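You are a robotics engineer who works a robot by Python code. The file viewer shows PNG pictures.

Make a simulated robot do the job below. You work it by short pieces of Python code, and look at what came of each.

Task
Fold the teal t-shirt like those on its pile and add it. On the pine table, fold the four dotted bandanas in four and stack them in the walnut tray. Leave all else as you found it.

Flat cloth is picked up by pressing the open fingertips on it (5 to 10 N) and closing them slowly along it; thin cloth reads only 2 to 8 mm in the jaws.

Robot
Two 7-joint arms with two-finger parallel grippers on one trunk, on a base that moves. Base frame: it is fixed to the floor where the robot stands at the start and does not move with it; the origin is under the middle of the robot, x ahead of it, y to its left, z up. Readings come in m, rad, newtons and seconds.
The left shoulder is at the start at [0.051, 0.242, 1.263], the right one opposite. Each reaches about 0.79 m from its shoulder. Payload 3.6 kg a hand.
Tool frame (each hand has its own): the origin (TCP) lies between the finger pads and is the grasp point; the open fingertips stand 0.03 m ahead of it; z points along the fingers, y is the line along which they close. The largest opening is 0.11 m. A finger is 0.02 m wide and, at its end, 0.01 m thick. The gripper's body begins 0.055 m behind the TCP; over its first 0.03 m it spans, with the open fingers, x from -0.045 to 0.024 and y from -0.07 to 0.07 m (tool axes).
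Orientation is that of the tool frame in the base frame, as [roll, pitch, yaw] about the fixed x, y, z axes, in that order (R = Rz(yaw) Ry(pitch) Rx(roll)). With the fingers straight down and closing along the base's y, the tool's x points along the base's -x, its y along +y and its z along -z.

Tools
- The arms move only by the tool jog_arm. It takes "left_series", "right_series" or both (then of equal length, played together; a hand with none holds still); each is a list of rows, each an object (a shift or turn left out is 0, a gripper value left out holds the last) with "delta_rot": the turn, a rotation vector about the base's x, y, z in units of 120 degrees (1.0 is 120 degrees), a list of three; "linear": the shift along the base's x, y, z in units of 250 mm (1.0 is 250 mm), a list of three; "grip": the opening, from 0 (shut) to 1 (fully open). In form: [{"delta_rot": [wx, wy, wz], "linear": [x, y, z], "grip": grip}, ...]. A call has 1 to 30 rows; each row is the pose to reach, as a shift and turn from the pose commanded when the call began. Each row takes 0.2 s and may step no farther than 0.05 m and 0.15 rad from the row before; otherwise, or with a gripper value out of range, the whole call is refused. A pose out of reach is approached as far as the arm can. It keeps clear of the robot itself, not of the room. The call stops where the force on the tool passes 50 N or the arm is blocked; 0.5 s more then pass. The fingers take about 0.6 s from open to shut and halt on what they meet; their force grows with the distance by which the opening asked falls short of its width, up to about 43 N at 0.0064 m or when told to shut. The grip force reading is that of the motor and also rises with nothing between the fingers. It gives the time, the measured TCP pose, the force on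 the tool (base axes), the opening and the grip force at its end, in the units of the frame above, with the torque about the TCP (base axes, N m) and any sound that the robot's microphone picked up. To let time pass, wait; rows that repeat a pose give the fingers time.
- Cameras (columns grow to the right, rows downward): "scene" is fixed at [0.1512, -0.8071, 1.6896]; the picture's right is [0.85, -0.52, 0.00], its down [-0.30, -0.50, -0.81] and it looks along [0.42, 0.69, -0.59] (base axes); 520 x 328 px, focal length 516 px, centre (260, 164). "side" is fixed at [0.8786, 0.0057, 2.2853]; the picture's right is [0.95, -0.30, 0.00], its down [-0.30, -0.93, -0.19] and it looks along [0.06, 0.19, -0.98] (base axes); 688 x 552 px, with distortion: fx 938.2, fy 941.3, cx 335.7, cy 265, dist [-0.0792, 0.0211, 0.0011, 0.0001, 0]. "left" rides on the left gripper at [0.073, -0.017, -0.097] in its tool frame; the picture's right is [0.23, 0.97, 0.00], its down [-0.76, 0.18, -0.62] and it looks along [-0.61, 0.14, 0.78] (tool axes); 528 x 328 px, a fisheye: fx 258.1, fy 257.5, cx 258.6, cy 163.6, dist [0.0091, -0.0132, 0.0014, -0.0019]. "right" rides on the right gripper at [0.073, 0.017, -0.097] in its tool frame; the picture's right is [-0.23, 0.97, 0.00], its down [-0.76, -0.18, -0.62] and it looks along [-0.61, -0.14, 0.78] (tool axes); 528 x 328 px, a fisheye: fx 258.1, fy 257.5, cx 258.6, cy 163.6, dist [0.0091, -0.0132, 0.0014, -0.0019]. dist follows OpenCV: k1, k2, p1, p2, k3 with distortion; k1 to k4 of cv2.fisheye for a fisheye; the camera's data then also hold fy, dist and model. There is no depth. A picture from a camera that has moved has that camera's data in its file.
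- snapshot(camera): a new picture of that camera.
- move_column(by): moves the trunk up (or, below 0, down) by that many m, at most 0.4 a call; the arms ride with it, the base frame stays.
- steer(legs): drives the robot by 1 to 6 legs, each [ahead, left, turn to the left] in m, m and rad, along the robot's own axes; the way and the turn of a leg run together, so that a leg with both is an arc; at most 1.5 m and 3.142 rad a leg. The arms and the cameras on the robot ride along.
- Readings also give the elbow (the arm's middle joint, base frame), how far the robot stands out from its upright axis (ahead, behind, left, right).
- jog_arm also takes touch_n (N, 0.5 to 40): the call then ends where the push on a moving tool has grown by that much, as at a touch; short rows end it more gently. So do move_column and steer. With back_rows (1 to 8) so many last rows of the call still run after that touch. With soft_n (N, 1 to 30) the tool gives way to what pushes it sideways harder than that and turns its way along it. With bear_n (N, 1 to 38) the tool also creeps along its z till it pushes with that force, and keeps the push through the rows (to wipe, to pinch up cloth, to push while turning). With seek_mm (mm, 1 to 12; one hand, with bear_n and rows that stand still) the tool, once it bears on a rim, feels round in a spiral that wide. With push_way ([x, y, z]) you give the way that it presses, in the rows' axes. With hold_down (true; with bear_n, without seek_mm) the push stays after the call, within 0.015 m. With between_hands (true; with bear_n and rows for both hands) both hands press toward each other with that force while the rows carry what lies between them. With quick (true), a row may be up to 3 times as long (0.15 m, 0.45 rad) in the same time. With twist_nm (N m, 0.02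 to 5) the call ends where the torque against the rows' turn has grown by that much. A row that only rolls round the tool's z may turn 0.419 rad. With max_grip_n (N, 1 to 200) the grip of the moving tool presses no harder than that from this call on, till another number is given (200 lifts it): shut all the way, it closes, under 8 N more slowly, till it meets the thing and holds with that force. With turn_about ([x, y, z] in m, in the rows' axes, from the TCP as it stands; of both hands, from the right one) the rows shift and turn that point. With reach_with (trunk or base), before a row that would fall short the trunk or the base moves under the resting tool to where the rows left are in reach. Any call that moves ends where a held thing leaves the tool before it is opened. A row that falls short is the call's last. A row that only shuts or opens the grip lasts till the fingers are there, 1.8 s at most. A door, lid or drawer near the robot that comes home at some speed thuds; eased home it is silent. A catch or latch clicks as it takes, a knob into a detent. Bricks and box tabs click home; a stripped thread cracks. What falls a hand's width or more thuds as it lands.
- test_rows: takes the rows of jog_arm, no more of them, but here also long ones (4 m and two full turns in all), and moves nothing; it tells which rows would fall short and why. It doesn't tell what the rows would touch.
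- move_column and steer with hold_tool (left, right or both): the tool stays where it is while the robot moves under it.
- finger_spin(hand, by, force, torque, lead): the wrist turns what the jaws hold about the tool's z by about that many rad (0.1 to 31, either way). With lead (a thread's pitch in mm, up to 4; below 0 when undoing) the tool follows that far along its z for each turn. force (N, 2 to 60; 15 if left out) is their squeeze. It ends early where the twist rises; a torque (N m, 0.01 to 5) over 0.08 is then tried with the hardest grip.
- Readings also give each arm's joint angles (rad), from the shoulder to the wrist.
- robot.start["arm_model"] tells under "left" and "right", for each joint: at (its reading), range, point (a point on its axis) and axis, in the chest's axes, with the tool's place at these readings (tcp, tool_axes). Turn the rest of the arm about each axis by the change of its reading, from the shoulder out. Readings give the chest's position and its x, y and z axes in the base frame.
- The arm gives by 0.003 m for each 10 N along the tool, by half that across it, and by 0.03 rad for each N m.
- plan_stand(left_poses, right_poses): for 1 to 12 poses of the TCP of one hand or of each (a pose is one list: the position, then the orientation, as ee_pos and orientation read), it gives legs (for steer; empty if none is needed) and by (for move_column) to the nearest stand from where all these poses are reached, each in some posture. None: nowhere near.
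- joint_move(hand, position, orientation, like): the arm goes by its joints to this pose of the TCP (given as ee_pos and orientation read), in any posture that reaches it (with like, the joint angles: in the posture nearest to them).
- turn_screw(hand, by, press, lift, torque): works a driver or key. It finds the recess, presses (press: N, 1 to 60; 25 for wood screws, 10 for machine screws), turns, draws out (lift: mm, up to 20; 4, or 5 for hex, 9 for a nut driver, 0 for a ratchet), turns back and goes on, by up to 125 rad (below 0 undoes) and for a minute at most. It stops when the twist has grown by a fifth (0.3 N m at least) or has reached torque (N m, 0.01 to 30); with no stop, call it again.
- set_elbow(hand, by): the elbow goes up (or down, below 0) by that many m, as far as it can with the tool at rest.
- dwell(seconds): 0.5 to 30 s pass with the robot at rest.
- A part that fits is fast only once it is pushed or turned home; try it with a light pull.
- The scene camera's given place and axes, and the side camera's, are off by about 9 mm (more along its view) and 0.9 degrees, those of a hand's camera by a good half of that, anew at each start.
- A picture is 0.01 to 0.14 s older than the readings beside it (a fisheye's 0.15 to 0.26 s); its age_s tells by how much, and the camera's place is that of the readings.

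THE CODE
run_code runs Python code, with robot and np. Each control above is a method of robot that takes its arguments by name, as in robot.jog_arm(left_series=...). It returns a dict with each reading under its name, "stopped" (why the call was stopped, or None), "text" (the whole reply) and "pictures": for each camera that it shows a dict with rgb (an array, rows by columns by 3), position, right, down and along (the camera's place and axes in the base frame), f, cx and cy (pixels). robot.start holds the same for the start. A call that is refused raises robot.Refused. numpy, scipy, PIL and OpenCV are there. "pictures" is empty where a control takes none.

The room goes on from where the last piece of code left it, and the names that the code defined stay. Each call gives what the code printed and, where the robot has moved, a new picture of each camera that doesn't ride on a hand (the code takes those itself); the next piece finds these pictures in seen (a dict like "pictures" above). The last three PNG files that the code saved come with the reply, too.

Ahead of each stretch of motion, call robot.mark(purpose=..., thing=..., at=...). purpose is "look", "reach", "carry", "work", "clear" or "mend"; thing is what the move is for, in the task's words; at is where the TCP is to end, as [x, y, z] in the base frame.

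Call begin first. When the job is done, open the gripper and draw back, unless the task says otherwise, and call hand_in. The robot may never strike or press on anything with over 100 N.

Request:
begin()

```text
The code runs in /workdir/runs/start0.
time_s: 0.0
left_ee_pos: [0.5373, 0.2654, 1.0606]
left_orientation: [-3.138, 0.002, 3.133]
left_contact_force: [0.0, 0.0, 0.0]
left_moment: [0.0, 0.0, 0.0]
left_finger_gap: 0.1099
left_gripper_force: 0.0
left_joint angles: [1.274, 0.665, -0.991, 1.463, 2.1, -2.351, 1.527]
left_elbow: [0.299, 0.415, 1.1799]
right_ee_pos: [0.5018, -0.2706, 0.9218]
right_orientation: [-3.14, 0.006, 3.136]
right_contact_force: [0.0, 0.0, 0.0]
right_moment: [0.0, 0.0, 0.0]
right_finger_gap: 0.1099
right_gripper_force: 0.1
right_joint angles: [0.962, 0.703, -0.991, 1.524, 1.702, -1.979, 1.309]
right_elbow: [0.256, -0.4251, 1.1121]
trunk travel left (down, up): [-0.377, 0.386]
robot x, y, heading: [-0.0009, -0.0006, 0.001]
stands out: [0.59, 0.3, 0.5, 0.5]
chest position: [0.0319, 0.0001, 1.264]
chest axes: [[0.9962, 0.0, -0.0875], [0.0, 1.0, 0.0], [0.0875, 0.0, 0.9962]]
at 0 s; pictures: scene, side
```

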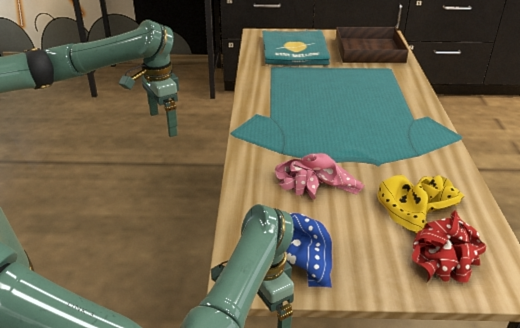

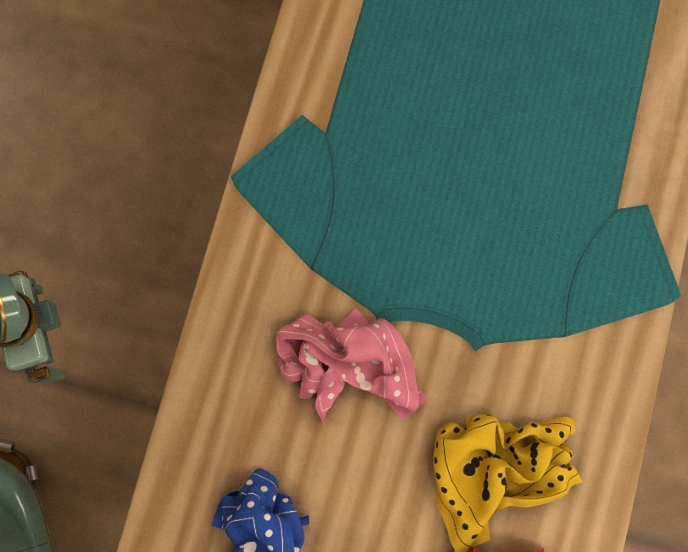

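```python
import numpy as np, cv2
from PIL import Image
print(robot.start.keys())
for k,v in robot.start.items():
    if k not in('pictures','text'): print(k,v)
for c,p in robot.start['pictures'].items():
    print(c,{k:v for k,v in p.items() if k!='rgb'})
print([m for m in dir(robot) if not m.startswith('_')])
def save(rgb,name,s=2,crop=None):
    if crop is not None:
        x0,y0,x1,y1=crop; rgb=rgb[y0:y1,x0:x1]
    im=Image.fromarray(np.asarray(rgb).astype(np.uint8)); im=im.resize((int(im.width*s),int(im.height*s)),Image.LANCZOS); im.save(name)
save(robot.start['pictures']['scene']['rgb'],'scene.png',3)
for h in('left','right'):
    r=robot.snapshot(camera=h); p=r['pictures'][h]; print({k:v for k,v in p.items() if k!='rgb'}); save(p['rgb'],h+'.png',2)
```

```text
dict_keys(['stopped', 'text', 'time_s', 'left_ee_pos', 'left_orientation', 'left_contact_force', 'left_moment', 'left_finger_gap', 'left_gripper_force', 'left_joint angles', 'left_elbow', 'right_ee_pos', 'right_orientation', 'right_contact_force', 'right_moment', 'right_finger_gap', 'right_gripper_force', 'right_joint angles', 'right_elbow', 'trunk travel left (down, up)', 'robot x, y, heading', 'stands out', 'chest position', 'chest axes', 'pictures', 'arm_model'])
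stopped None
time_s 0.0
left_ee_pos [0.5373, 0.2654, 1.0606]
left_orientation [-3.138, 0.002, 3.133]
left_contact_force [0.0, 0.0, 0.0]
left_moment [0.0, 0.0, 0.0]
left_finger_gap 0.1099
left_gripper_force 0.0
left_joint angles [1.274, 0.665, -0.991, 1.463, 2.1, -2.351, 1.527]
left_elbow [0.299, 0.415, 1.1799]
right_ee_pos [0.5018, -0.2706, 0.9218]
right_orientation [-3.14, 0.006, 3.136]
right_contact_force [0.0, 0.0, 0.0]
right_moment [0.0, 0.0, 0.0]
right_finger_gap 0.1099
right_gripper_force 0.1
right_joint angles [0.962, 0.703, -0.991, 1.524, 1.702, -1.979, 1.309]
right_elbow [0.256, -0.4251, 1.1121]
trunk travel left (down, up) [-0.377, 0.386]
robot x, y, heading [-0.0009, -0.0006, 0.001]
stands out [0.59, 0.3, 0.5, 0.5]
chest position [0.0319, 0.0001, 1.264]
chest axes [[0.9962, 0.0, -0.0875], [0.0, 1.0, 0.0], [0.0875, 0.0, 0.9962]]
arm_model {'left': {'at': [1.27392, 0.66567, -0.991, 1.46259, 2.09998, -2.35096, 1.52646], 'range': [[-1.15192, 2.96706], [-0.40143, 2.56563], [-2.56563, 2.56563], [0.03491, 2.51327], [-2.86234, 2.86234], [-2.86234, 2.86234], [-3.00197, 3.00197]], 'point': [[0.0193, 0.1737, 0.0002], [0.0193, 0.2417, 0.0002], [0.0897, 0.2995, -0.0213], [0.2731, 0.4152, -0.0605], [0.3602, 0.381, -0.0365], [0.5035, 0.266, 0.0313], [0.5084, 0.2658, -0.0235]], 'axis': [[0.0, -1.0, 0.0], [0.292, 0.0, 0.9564], [-0.7523, -0.6176, 0.2296], [0.0793, -0.4309, -0.8989], [-0.7315, 0.5874, -0.3461], [-0.9068, -0.0299, 0.4206], [-0.0897, 0.0031, 0.996]], 'slides': [False, False, False, False, False, False, False], 'tcp': [0.5206, 0.2654, -0.1579], 'tool_axes': [[-0.9959, 0.0079, -0.0897], [0.0082, 1.0, -0.0024], [0.0897, -0.0031, -0.996]]}, 'right': {'at': [0.9615, 0.70424, -0.99065, 1.52437, 1.70222, -1.97938, 1.30882], 'range': [[-1.15192, 2.96706], [-0.40143, 2.56563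], [-2.56563, 2.56563], [0.03491, 2.51327], [-2.86234, 2.86234], [-2.86234, 2.86234], [-3.00197, 3.00197]], 'point': [[0.0193, -0.1737, 0.0002], [0.0193, -0.2417, 0.0002], [0.0778, -0.3023, -0.0406], [0.2365, -0.4251, -0.1317], [0.3261, -0.3889, -0.1335], [0.48, -0.2701, -0.1101], [0.4851, -0.2702, -0.1648]], 'axis': [[0.0, -1.0, 0.0], [-0.5718, 0.0, -0.8204], [0.6252, -0.6474, -0.4358], [0.1871, -0.4178, 0.8891], [0.7858, 0.6067, 0.1197], [0.8778, -0.2297, -0.4203], [0.0925, -0.0021, -0.9957]], 'slides': [False, False, False, False, False, False, False], 'tcp': [0.4975, -0.2705, -0.2993], 'tool_axes': [[-0.9957, 0.0053, -0.0925], [0.0055, 1.0, -0.0016], [0.0925, -0.0021, -0.9957]]}}
scene {'position': array([ 0.1512, -0.8071,  1.6896]), 'right': array([ 0.8546, -0.5192,  0.    ]), 'down': array([-0.3041, -0.5005, -0.8106]), 'along': array([ 0.4209,  0.6927, -0.5856]), 'f': 516.3, 'cx': 260.0, 'cy': 164.0, 'age_s': 0.022}
right {'position': array([ 0.429 , -0.253 ,  1.0185]), 'right': array([ 0.2319,  0.9727, -0.0026]), 'down': array([ 0.758 , -0.1789,  0.6272]), 'along': array([ 0.6096, -0.1474, -0.7789]), 'f': 258.1, 'cx': 258.6, 'cy': 163.6, 'fy': 257.5, 'dist': array([ 0.0091, -0.0132,  0.0014, -0.0019]), 'model': 'fisheye', 'age_s': 0.217}
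left {'position': array([0.4645, 0.2501, 1.1585]), 'right': array([-0.22  ,  0.9755, -0.005 ]), 'down': array([0.7619, 0.175 , 0.6237]), 'along': array([ 0.6093,  0.1334, -0.7817]), 'f': 258.1, 'cx': 258.6, 'cy': 163.6, 'fy': 257.5, 'dist': array([ 0.0091, -0.0132,  0.0014, -0.0019]), 'model': 'fisheye', 'age_s': 0.247}
side {'position': array([0.8786, 0.0057, 2.2853]), 'right': array([ 0.953, -0.303,  0.   ]), 'down': array([-0.2972, -0.9348, -0.1945]), 'along': array([ 0.0589,  0.1854, -0.9809]), 'f': 938.2, 'cx': 335.7, 'cy': 265.0, 'fy': 941.3, 'dist': array([-0.0792,  0.0211,  0.0011,  0.0001,  0.    ]), 'model': 'radial', 'age_s': 0.027}
['Refused', 'start']
{'position': array([0.4645, 0.2501, 1.1585]), 'right': array([-0.22  ,  0.9755, -0.005 ]), 'down': array([0.7619, 0.175 , 0.6237]), 'along': array([ 0.6093,  0.1334, -0.7817]), 'f': 258.1, 'cx': 258.6, 'cy': 163.6, 'fy': 257.5, 'dist': array([ 0.0091, -0.0132,  0.0014, -0.0019]), 'model': 'fisheye', 'age_s': 0.247}
{'position': array([ 0.429 , -0.253 ,  1.0185]), 'right': array([ 0.2319,  0.9727, -0.0026]), 'down': array([ 0.758 , -0.1789,  0.6272]), 'along': array([ 0.6096, -0.1474, -0.7789]), 'f': 258.1, 'cx': 258.6, 'cy': 163.6, 'fy': 257.5, 'dist': array([ 0.0091, -0.0132,  0.0014, -0.0019]), 'model': 'fisheye', 'age_s': 0.217}
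at 0 s; pictures: scene.png, left.png, right.png
```

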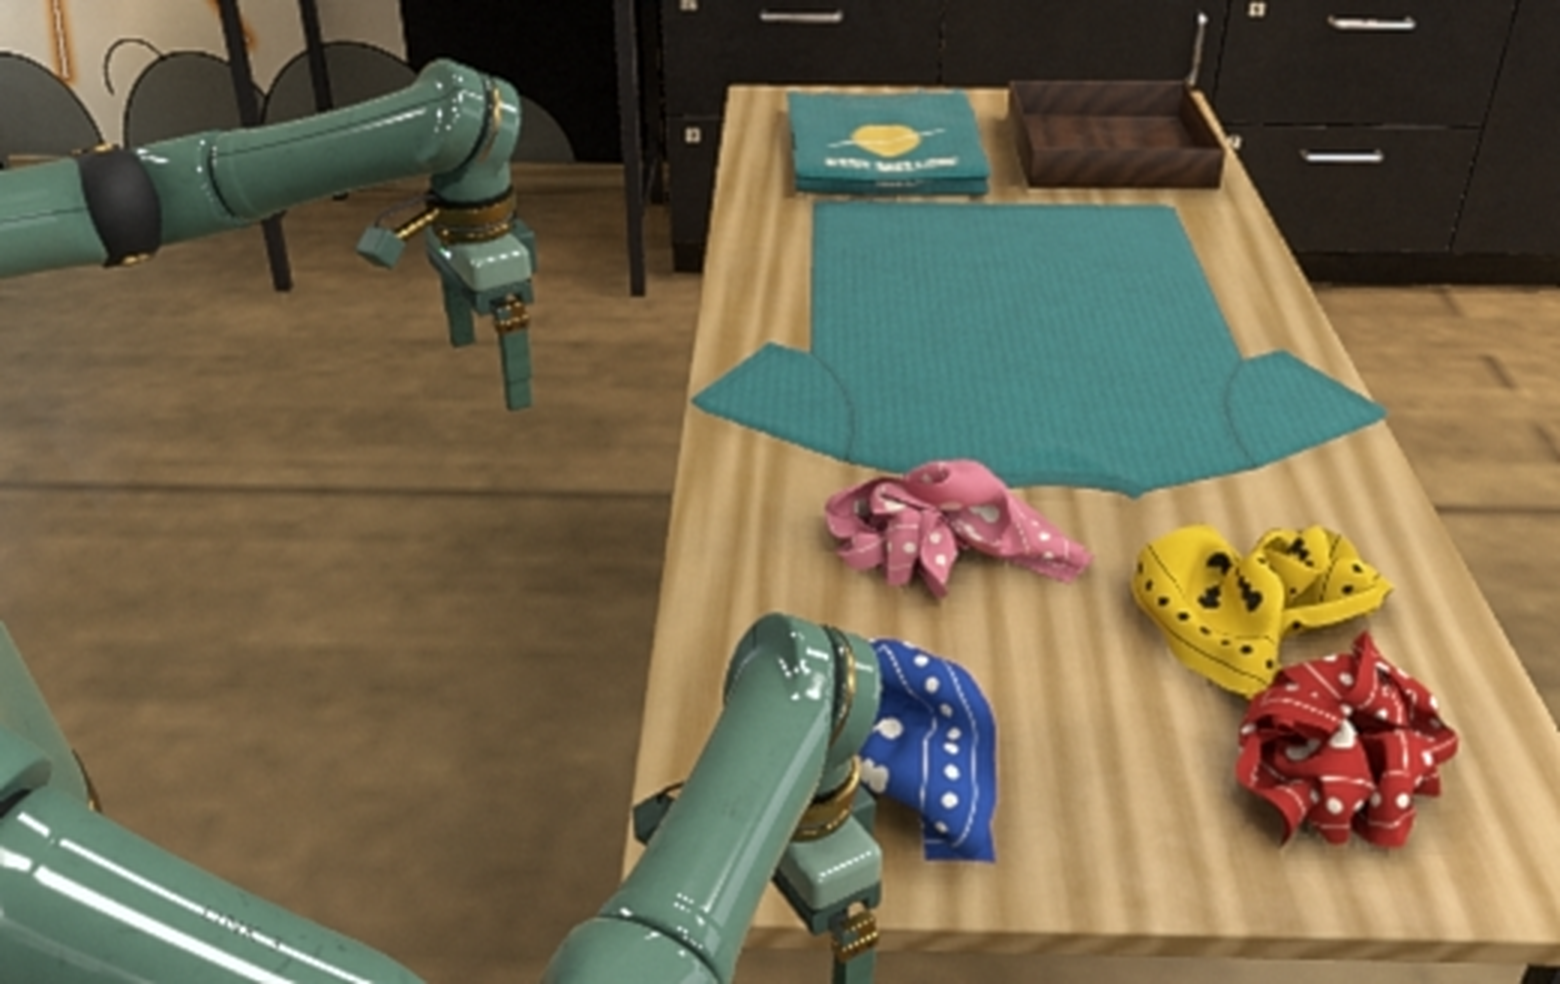

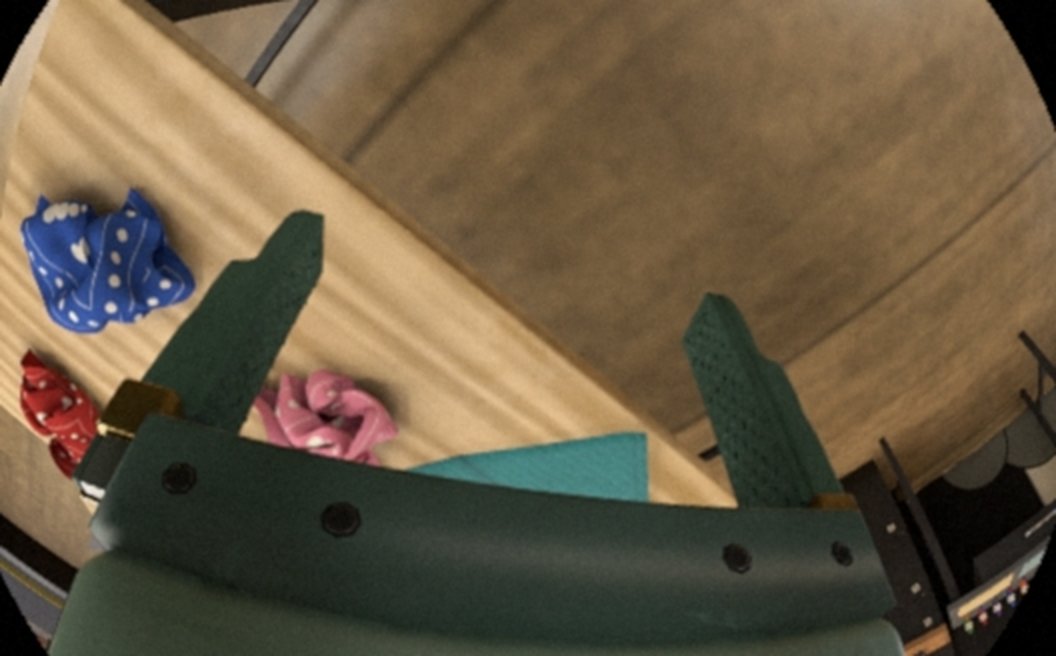

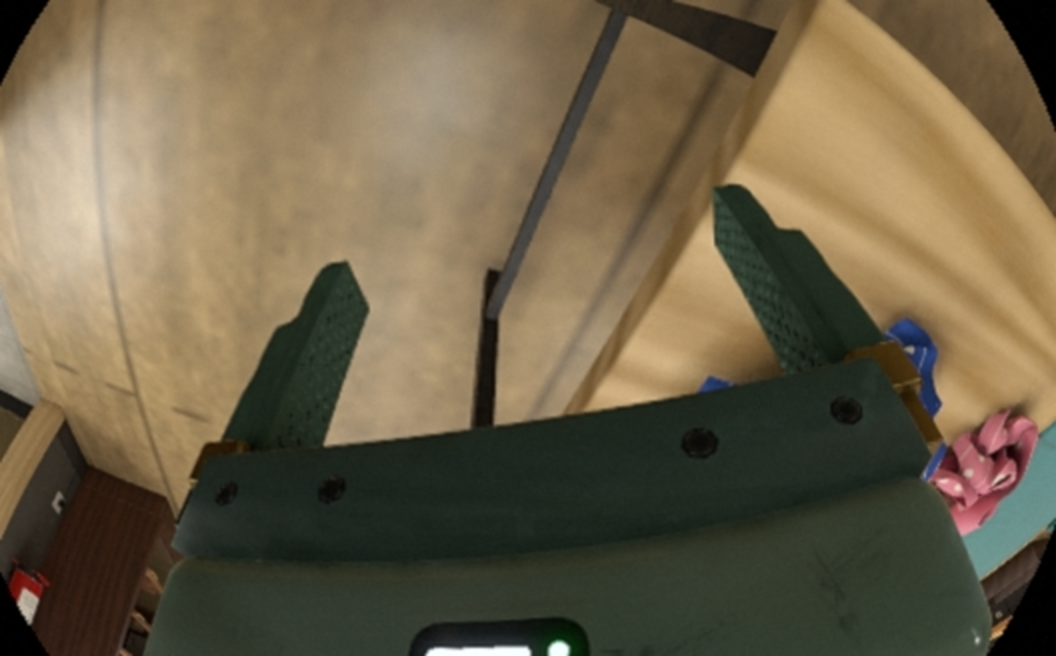

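```python
from scipy.spatial.transform import Rotation as Rot
from scipy.optimize import least_squares
def Kd(p):
    K=np.array([[p['f'],0,p['cx']],[0,p.get('fy',p['f']),p['cy']],[0,0,1.]]); return K,p.get('dist'),p.get('model')
def camR(p):
    M=np.array([p['right'],p['down'],p['along']],float); u,s,vt=np.linalg.svd(M); return u@vt
def ray(p,uv):
    uv=np.asarray(uv,float).reshape(-1,1,2); K,d,m=Kd(p)
    if m=='fisheye':
        xy=(uv.reshape(-1,2)-K[:2,2])/np.array([K[0,0],K[1,1]]); td=np.linalg.norm(xy,axis=1); t=td.copy()
        for i in range(20):
            t=td/(1+d[0]*t**2+d[1]*t**4+d[2]*t**6+d[3]*t**8)
        v=np.c_[xy/np.maximum(td,1e-9)[:,None]*np.sin(t)[:,None],np.cos(t)]
    else:
        n=cv2.undistortPoints(uv,K,np.array(d) if d is not None else None).reshape(-1,2); v=np.c_[n,np.ones(len(n))]
    v=v@camR(p); return v/np.linalg.norm(v,axis=1,keepdims=True)
def proj(p,P):
    P=np.asarray(P,float).reshape(-1,3); c=(P-p['position'])@camR(p).T; K,d,m=Kd(p)
    if m=='fisheye':
        r=np.hypot(c[:,0],c[:,1]); t=np.arctan2(r,c[:,2]); td=t*(1+d[0]*t**2+d[1]*t**4+d[2]*t**6+d[3]*t**8)
        xy=c[:,:2]/np.maximum(r,1e-9)[:,None]*td[:,None]; xy[t>1.4]=1e3
    else:
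        xy=c[:,:2]/np.maximum(c[:,2:3],1e-6)
        if d is not None:
            x,y=xy.T; r2=x*x+y*y; k=1+d[0]*r2+d[1]*r2**2+d[4]*r2**3
            xy=np.c_[x*k+2*d[2]*x*y+d[3]*(r2+2*x*x),y*k+d[2]*(r2+2*y*y)+2*d[3]*x*y]
    return xy*np.array([K[0,0],K[1,1]])+K[:2,2]
def onz(p,uv,z):
    v=ray(p,uv); t=(z-p['position'][2])/v[:,2]; return p['position']+v*t[:,None]
def tri(obs):
    A=np.zeros((3,3));b=np.zeros(3)
    for p,uv in obs:
        v=ray(p,uv)[0];M=np.eye(3)-np.outer(v,v);A+=M;b+=M@p['position']
    X=np.linalg.solve(A,b); return X,[np.round(proj(p,X)[0]-uv,1) for p,uv in obs]
S0=robot.start['pictures']
sc,sd=S0['scene'],S0['side']
pairs=[((692/3,401/3),(232,177)),((772/3,342/3),(303,115)),((1387/3,411/3),(680,297)),((1283/3,349/3),(648,205)),((1137/3,497/3),(477,351)),((811/3,351/3),(326,134)),((1243/3,358/3),(617,209))]
for a,b in pairs:
    print(tri([(sc,np.array(a)-.33),(sd,b)]))
save(sd['rgb'],'side.png',2)
save(sc['rgb'],'pile.png',8,(240,10,420,80))
```

```text
(array([0.84035771, 0.50119473, 0.74885642]), [array([3. , 0.6]), array([-5.7, -2. ])])
(array([0.98881056, 0.57229666, 0.74527637]), [array([2.9, 0.5]), array([-5.7, -2.1])])
(array([1.493917  , 0.07772725, 0.75295176]), [array([ 3.7, -0.2]), array([-6.6, -3.1])])
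(array([1.50273156, 0.24179346, 0.74711919]), [array([ 3.3, -0.1]), array([-6.1, -2.7])])
(array([1.13968233, 0.09575709, 0.75556595]), [array([3.5, 0.2]), array([-5.9, -2.7])])
(array([1.01593647, 0.52673441, 0.74758979]), [array([3. , 0.5]), array([-5.9, -2.2])])
(array([1.4487251 , 0.25197999, 0.7460369 ]), [array([ 3.5, -0. ]), array([-6.5, -2.9])])
at 0 s; pictures: side.png, pile.png
```

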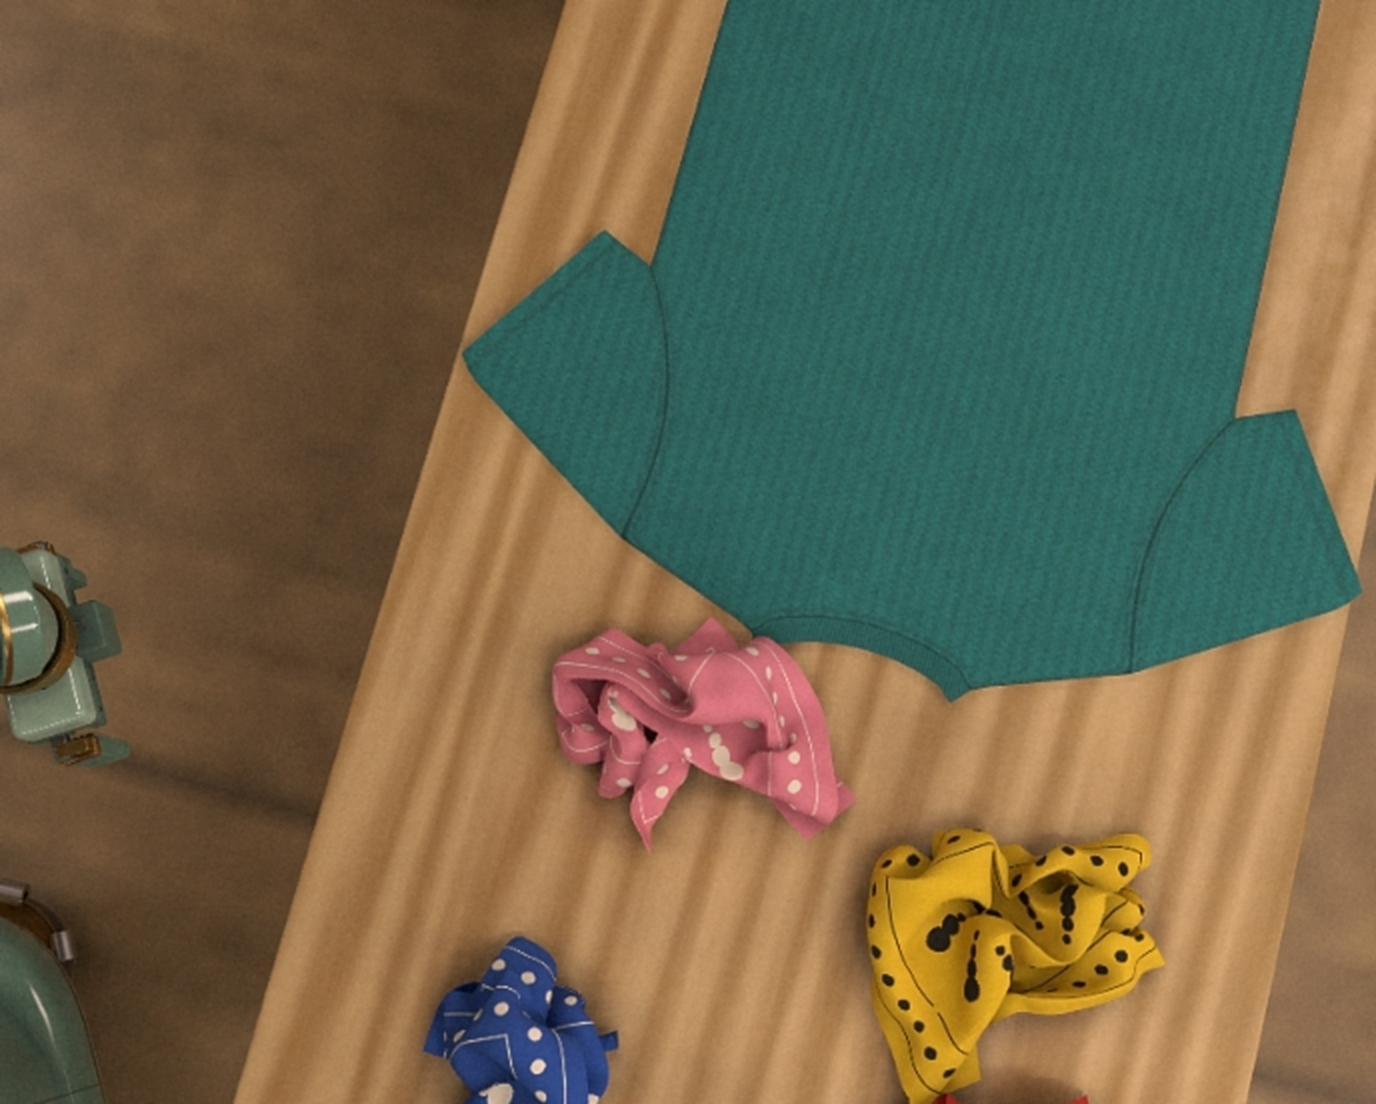

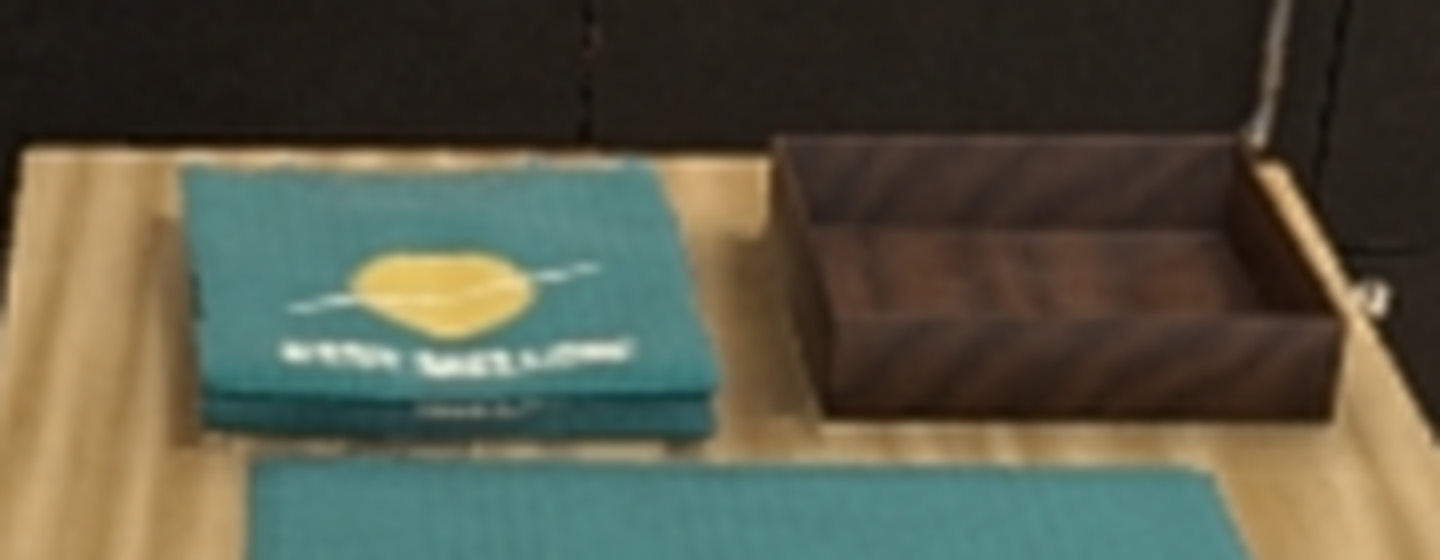

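```python
ZT=0.75
for n,uv in dict(farL=(728,87),farR=(1200,91),Ledge1=(692,330),Ledge2=(625,860),near1=(760,928),near2=(1540,943),R1=(1300,272),R2=(1555,720),hemL=(814,203),hemR=(1174,207)).items():
    print(n,onz(sc,np.array(uv)/3-.33,ZT).round(3))
for n,uv in dict(L1=(566,0),L2=(236,1100),R1=(1376,490),R2=(1247,1100)).items():
    print(n,onz(sd,np.array(uv)/2-.25,ZT).round(3))
for n,uv in dict(r_corner=(825,-10),r1=(572,410),r2=(1050,205)).items():
    print(n,onz(S0['right'],np.array(uv)/2-.25,ZT).round(3))
for n,uv in dict(l1=(160,15),l2=(730,505),l3=(50,10),l4=(645,434)).items():
    print(n,onz(S0['left'],np.array(uv)/2-.25,ZT).round(3))
```

```text
farL [[1.338 1.312 0.75 ]]
farR [[1.982 0.901 0.75 ]]
Ledge1 [[0.91  0.649 0.75 ]]
Ledge2 [[ 0.469 -0.05   0.75 ]]
near1 [[ 0.525 -0.161  0.75 ]]
near2 [[ 1.011 -0.472  0.75 ]]
R1 [[1.652 0.373 0.75 ]]
R2 [[ 1.223 -0.327  0.75 ]]
hemL [[1.225 0.872 0.75 ]]
hemR [[1.647 0.601 0.75 ]]
L1 [[1.026 0.782 0.75 ]]
L2 [[ 0.501 -0.037  0.75 ]]
R1 [[1.55  0.149 0.75 ]]
R2 [[ 1.268 -0.282  0.75 ]]
r_corner [[ 0.451 -0.091  0.75 ]]
r1 [[ 0.729 -0.282  0.75 ]]
r2 [[0.612 0.172 0.75 ]]
l1 [[ 0.515 -0.056  0.75 ]]
l2 [[1.062 0.731 0.75 ]]
l3 [[ 0.496 -0.214  0.75 ]]
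l4 [[0.915 0.514 0.75 ]]
at 0 s; pictures: none, as the robot has not moved
```

```python
TH=np.radians(-32.55); 
RT=Rot.from_euler('z',TH).as_matrix(); OT=np.array([0.43,-0.11,0.])
def T2B(P): return np.asarray(P,float)@RT.T+OT
def B2T(P): return (np.asarray(P,float)-OT)@RT
def ortho(p,x0,x1,y0,y1,z=None,s=1000,grid=0.05,name=None,marks=()):
    # picture: up=+X (away from robot), left=+Y
    z=ZT if z is None else z
    W=int(round((y1-y0)*s));H=int(round((x1-x0)*s))
    cc,rr=np.meshgrid(np.arange(W),np.arange(H))
    P=np.c_[(x1-rr.ravel()/s),(y1-cc.ravel()/s),np.full(W*H,z)]
    uv=proj(p,T2B(P)).astype(np.float32)
    im=cv2.remap(np.ascontiguousarray(p['rgb']).astype(np.uint8),uv[:,0].reshape(H,W),uv[:,1].reshape(H,W),cv2.INTER_CUBIC)
    if grid:
        ov=im.copy()
        for x in np.arange(np.ceil(x0/grid)*grid,x1,grid):
            r=int(round((x1-x)*s)); cv2.line(ov,(0,r),(W,r),(255,255,255),1)
        for y in np.arange(np.ceil(y0/grid)*grid,y1,grid):
            c=int(round((y1-y)*s)); cv2.line(ov,(c,0),(c,H),(255,255,255),1)
        im=cv2.addWeighted(ov,.22,im,.78,0)
        for x in np.arange(np.ceil(x0/grid)*grid,x1,grid):
            r=int(round((x1-x)*s)); cv2.putText(im,'%.2f'%x,(2,r-2),0,.4,(255,255,0),1,cv2.LINE_AA)
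        for y in np.arange(np.ceil(y0/grid)*grid,y1,grid):
            c=int(round((y1-y)*s)); cv2.putText(im,'%.2f'%y,(c+2,12),0,.4,(255,255,0),1,cv2.LINE_AA)
    for m in marks:
        cv2.circle(im,(int((y1-m[1])*s),int((x1-m[0])*s)),4,(255,0,255),1,cv2.LINE_AA)
    if name: Image.fromarray(im).save(name)
    return im
ortho(sc,-.1,.85,-.1,1.8,s=900,grid=.1,name='o1.png')
ortho(sd,-.1,.85,-.1,1.8,s=900,grid=.1,name='o2.png');
```

```text
at 0 s; pictures: o1.png, o2.png
```

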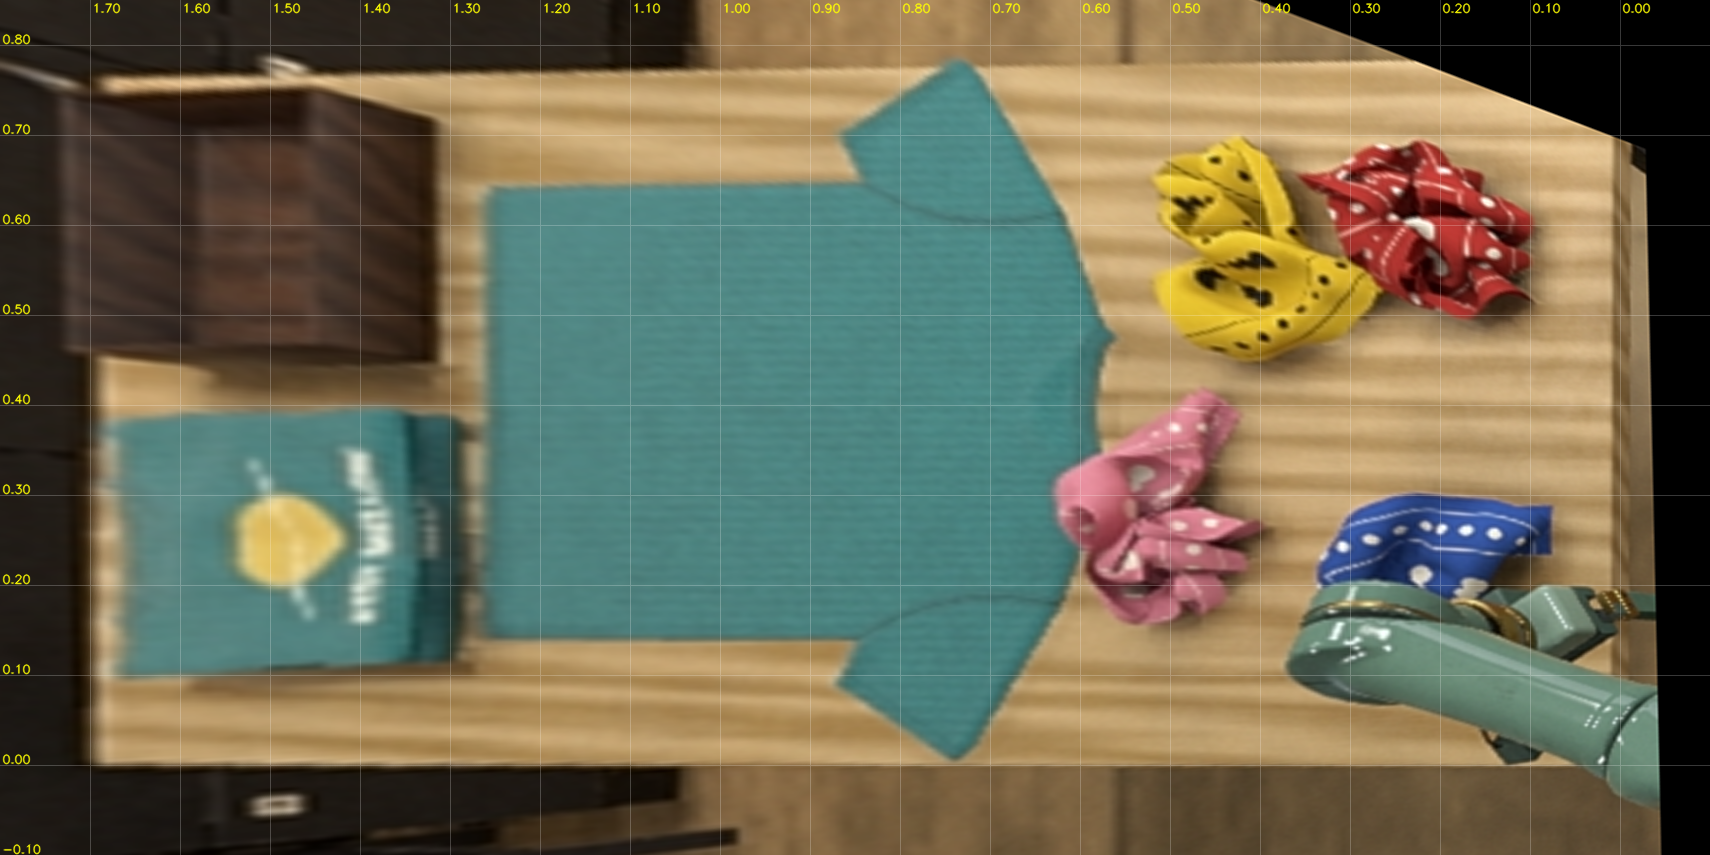

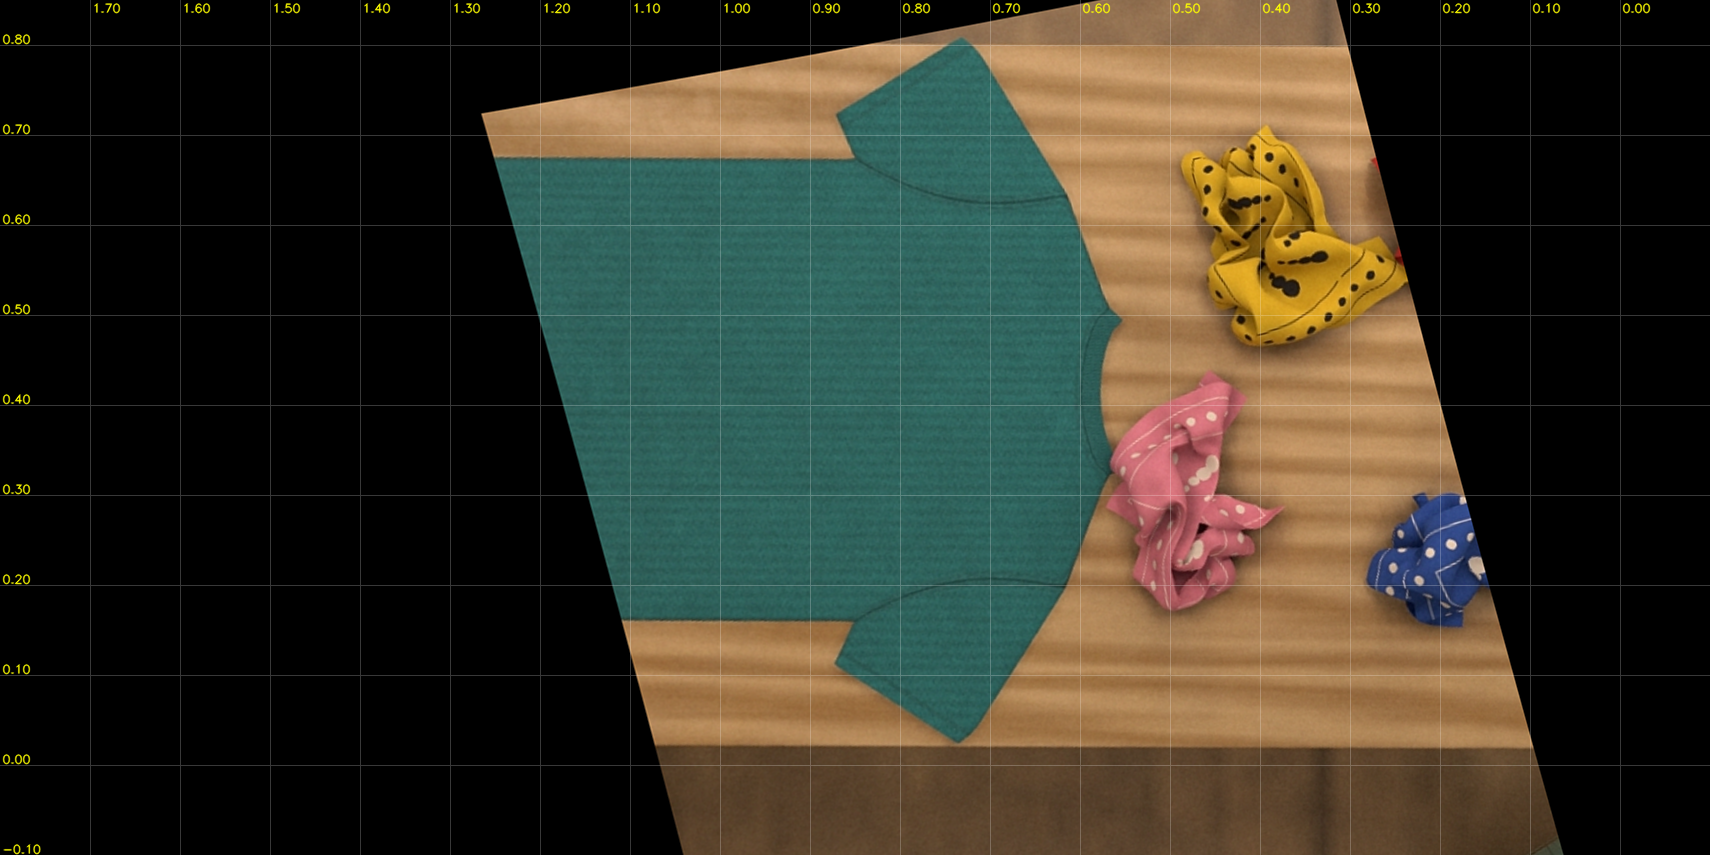

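```python
for x in (0.6,0.7,0.8,0.9,1.0):
    try:
        r=robot.plan_stand(left_poses=[[x,0.25,0.78,np.pi,0,np.pi]],right_poses=[[x,-0.25,0.78,np.pi,0,np.pi]])
        print(x,r['text'])
    except Exception as e: print(x,e)
r=robot.test_rows(right_series=[{'linear':[0.1/.25,0,-0.14/.25]},{'linear':[0.2/.25,0,-0.14/.25]},{'linear':[0.3/.25,0,-0.14/.25]}]);print(r['text'])
print(B2T([0,0,0]))
for z in (0.1,0.2,0.3,0.45):
    print(z,onz(sc,[(100/3,800/3),(0,625/3)],z).round(3).tolist(), onz(sd,[(38,470),(50,550)],z).round(3).tolist())
save(sc['rgb'],'c.png',5,(0,170,160,328))
```

```text
0.6 legs: []
by: -0.3
0.7 legs: [[0.075, 0.0, 0.0]]
by: -0.3
0.8 legs: [[0.225, 0.0, 0.0]]
by: -0.2
0.9 legs: [[0.3, 0.15, 0.0]]
by: -0.3
1.0 legs: [[0.6, 0.3, 0.0]]
by: -0.1
right hand would fall short: row 1, 2, 3 (row 1: the arm is stretched; short by 0.022 m and 0.0 rad; no clear posture reaches the last pose from here; it does with the base 0.1 m ahead and 0.0 to the left and the trunk moved by -0.3; with reach_with the robot looks for a place from which the rows are in reach)
[-0.42164046 -0.13863378  0.        ]
0.1 [[0.12, 0.941, 0.1], [0.065, 1.404, 0.1]] [[0.212, 0.17, 0.1], [0.193, -0.011, 0.1]]
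0.2 [[0.122, 0.831, 0.2], [0.07, 1.265, 0.2]] [[0.242, 0.162, 0.2], [0.224, -0.01, 0.2]]
0.3 [[0.124, 0.721, 0.3], [0.076, 1.125, 0.3]] [[0.273, 0.155, 0.3], [0.256, -0.009, 0.3]]
0.45 [[0.127, 0.556, 0.45], [0.084, 0.917, 0.45]] [[0.319, 0.144, 0.45], [0.303, -0.008, 0.45]]
at 0 s; pictures: scene, side, c.png
```

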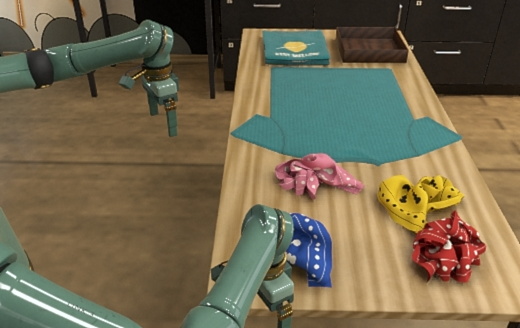

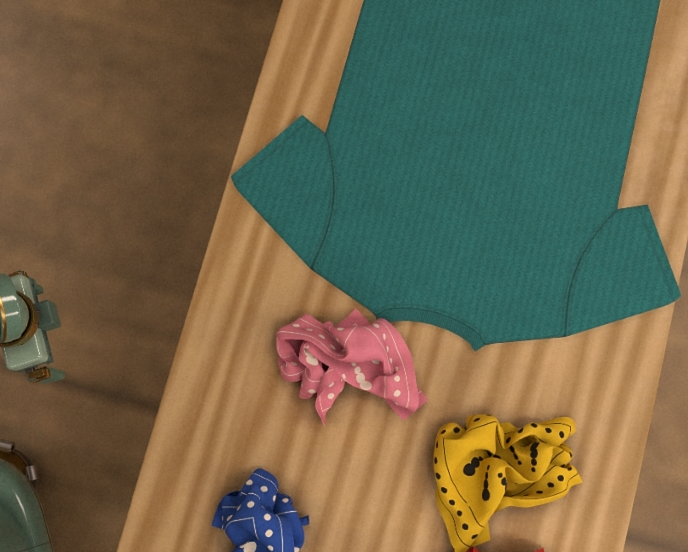

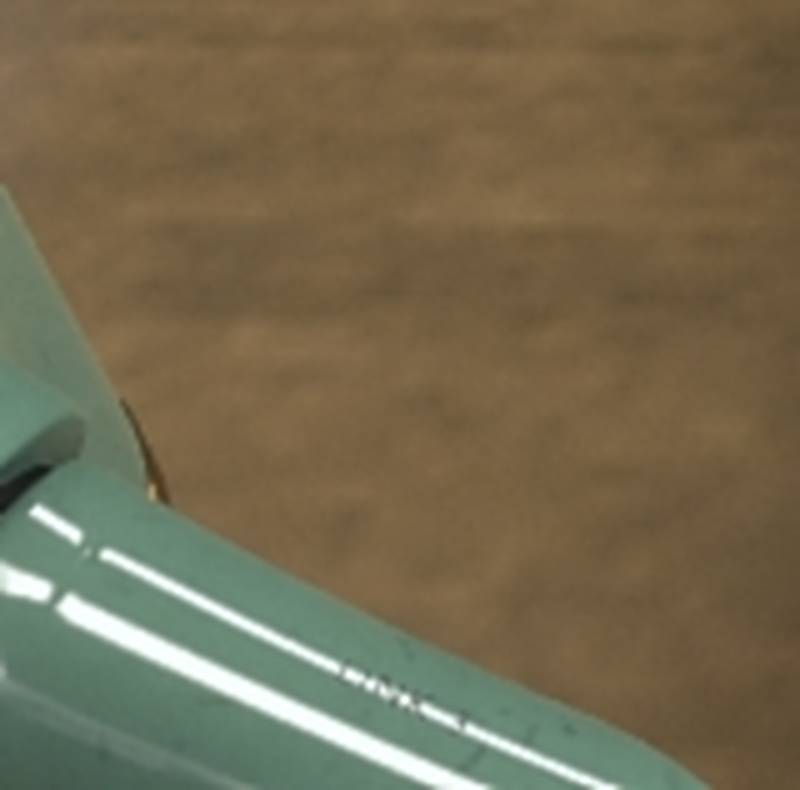

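```python
print(B2T(onz(sc,[(213,98),(93,96),(226,91)],0)).round(2))
ST={'r':robot.start}
def upd(r):
    ST['r']=r; return r
def base():
    x,y,h=ST['r']['robot x, y, heading']; p=B2T([x,y,0]); return np.array([p[0],p[1],h-TH])
def pose(h):
    r=ST['r']; return B2T(r[h+'_ee_pos']), RT.T@Rot.from_euler('xyz',r[h+'_orientation']).as_matrix()
def show(r=None):
    r=r or ST['r']
    print('t',r['time_s'],'stop:',r['stopped'],'base',base().round(3),'chestz',r['chest position'][2])
    for h in('left','right'):
        p,R=pose(h); print(' ',h[0],p.round(4),'z',R[:,2].round(2),'y',R[:,1].round(2),'F',(np.array(r[h+'_contact_force'])@RT).round(1),'gap',r[h+'_finger_gap'],'gf',r[h+'_gripper_force'],'elb',B2T(r[h+'_elbow']).round(2),'q',np.round(r[h+'_joint angles'],2).tolist())
def leg_to(X,Y,H=0.,frm=None):
    b=base() if frm is None else frm; d=np.array([X-b[0],Y-b[1]]); c,s=np.cos(b[2]),np.sin(b[2]); d=np.array([c*d[0]+s*d[1],-s*d[0]+c*d[1]]); th=H-b[2]
    if abs(th)>1e-4:
        V=np.array([[np.sin(th),-(1-np.cos(th))],[1-np.cos(th),np.sin(th)]])/th; d=np.linalg.solve(V,d)
    return [float(d[0]),float(d[1]),float(th)]
L=leg_to(-0.40,1.0,0.); print(L)
robot.mark(purpose='reach',thing='teal t-shirt',at=T2B([0.12,0.73,0.92]).tolist())
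r=upd(robot.steer(legs=[L])); print(r['text']); show()
```

```text
[[-0.25  2.36  0.  ]
 [-1.07  2.37  0.  ]
 [-0.17  2.46  0.  ]]
[0.34575979028088827, 1.1024161254007057, -0.5691046715241542]
time_s: 5.7
left_ee_pos: [1.231, 0.8731, 1.0604]
left_orientation: [-3.138, 0.002, 2.56]
left_contact_force: [0.3, -0.2, 0.0]
left_moment: [0.04, 0.02, -0.01]
left_finger_gap: 0.1099
left_gripper_force: 0.0
left_joint angles: [1.274, 0.667, -0.991, 1.463, 2.101, -2.351, 1.525]
left_elbow: [1.111, 1.1281, 1.1799]
right_ee_pos: [0.9107, 0.4419, 0.9218]
right_orientation: [-3.138, 0.003, 2.562]
right_contact_force: [-0.1, 0.0, 0.3]
right_moment: [0.01, -0.03, -0.01]
right_finger_gap: 0.1099
right_gripper_force: 0.1
right_joint angles: [0.962, 0.702, -0.991, 1.522, 1.702, -1.981, 1.309]
right_elbow: [0.6201, 0.4452, 1.1121]
trunk travel left (down, up): [-0.377, 0.386]
robot x, y, heading: [0.6371, 0.9397, -0.572]
stands out: [0.59, 0.32, 0.5, 0.5]
chest position: [0.6626, 0.9242, 1.2641]
chest axes: [[0.8366, -0.5408, -0.0876], [0.5428, 0.8399, -0.0008], [0.074, -0.0469, 0.9962]]
t 5.7 stop: None base [-0.39   0.996 -0.004] chestz 1.2641
  l [0.1462 1.2596 1.0604] z [ 0. -0. -1.] y [ 0.01  1.   -0.  ] F [ 0.4 -0.   0. ] gap 0.1099 gf 0.0 elb [-0.09  1.41  1.18] q [1.27, 0.67, -0.99, 1.46, 2.1, -2.35, 1.52]
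  r [0.1083 0.7238 0.9218] z [ 0. -0. -1.] y [ 0.01  1.   -0.  ] F [-0.1 -0.1  0.3] gap 0.1099 gf 0.1 elb [-0.14  0.57  1.11] q [0.96, 0.7, -0.99, 1.52, 1.7, -1.98, 1.31]
at 6 s; pictures: scene, side
```

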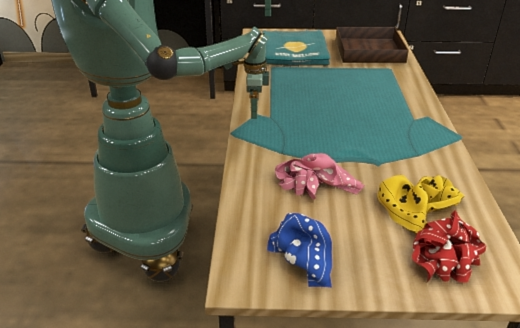

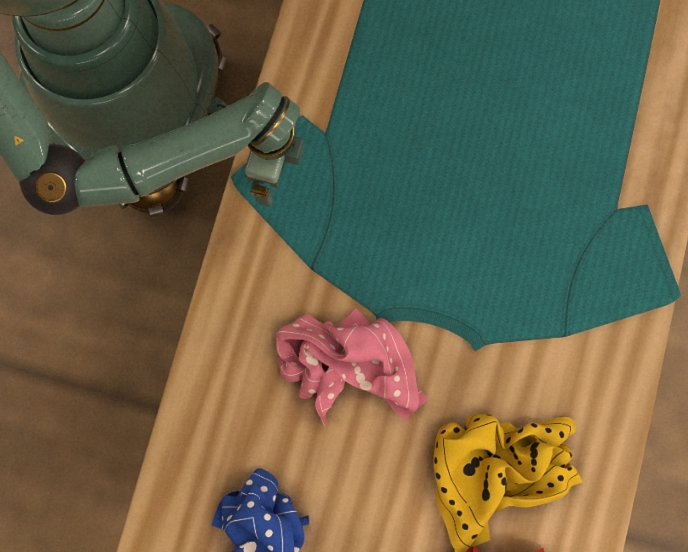

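```python
def snap(c): return robot.snapshot(camera=c)['pictures'][c]
LOG=[]
def snapall(tag):
    d={c:snap(c) for c in('left','right','scene','side')}; d['r']=ST['r']; d['tag']=tag; LOG.append(d); return d
P=snapall('arrive')
Image.fromarray(np.vstack([cv2.resize(P[h]['rgb'][::-1,::-1].copy(),None,fx=2,fy=2,interpolation=cv2.INTER_CUBIC) for h in('left','right')])).save('hands.png')
save(P['scene']['rgb'],'c.png',4,(50,0,320,300))
save(P['side']['rgb'],'d.png',6,(210,70,350,230))
```

```text
at 6 s; pictures: hands.png, c.png, d.png
```

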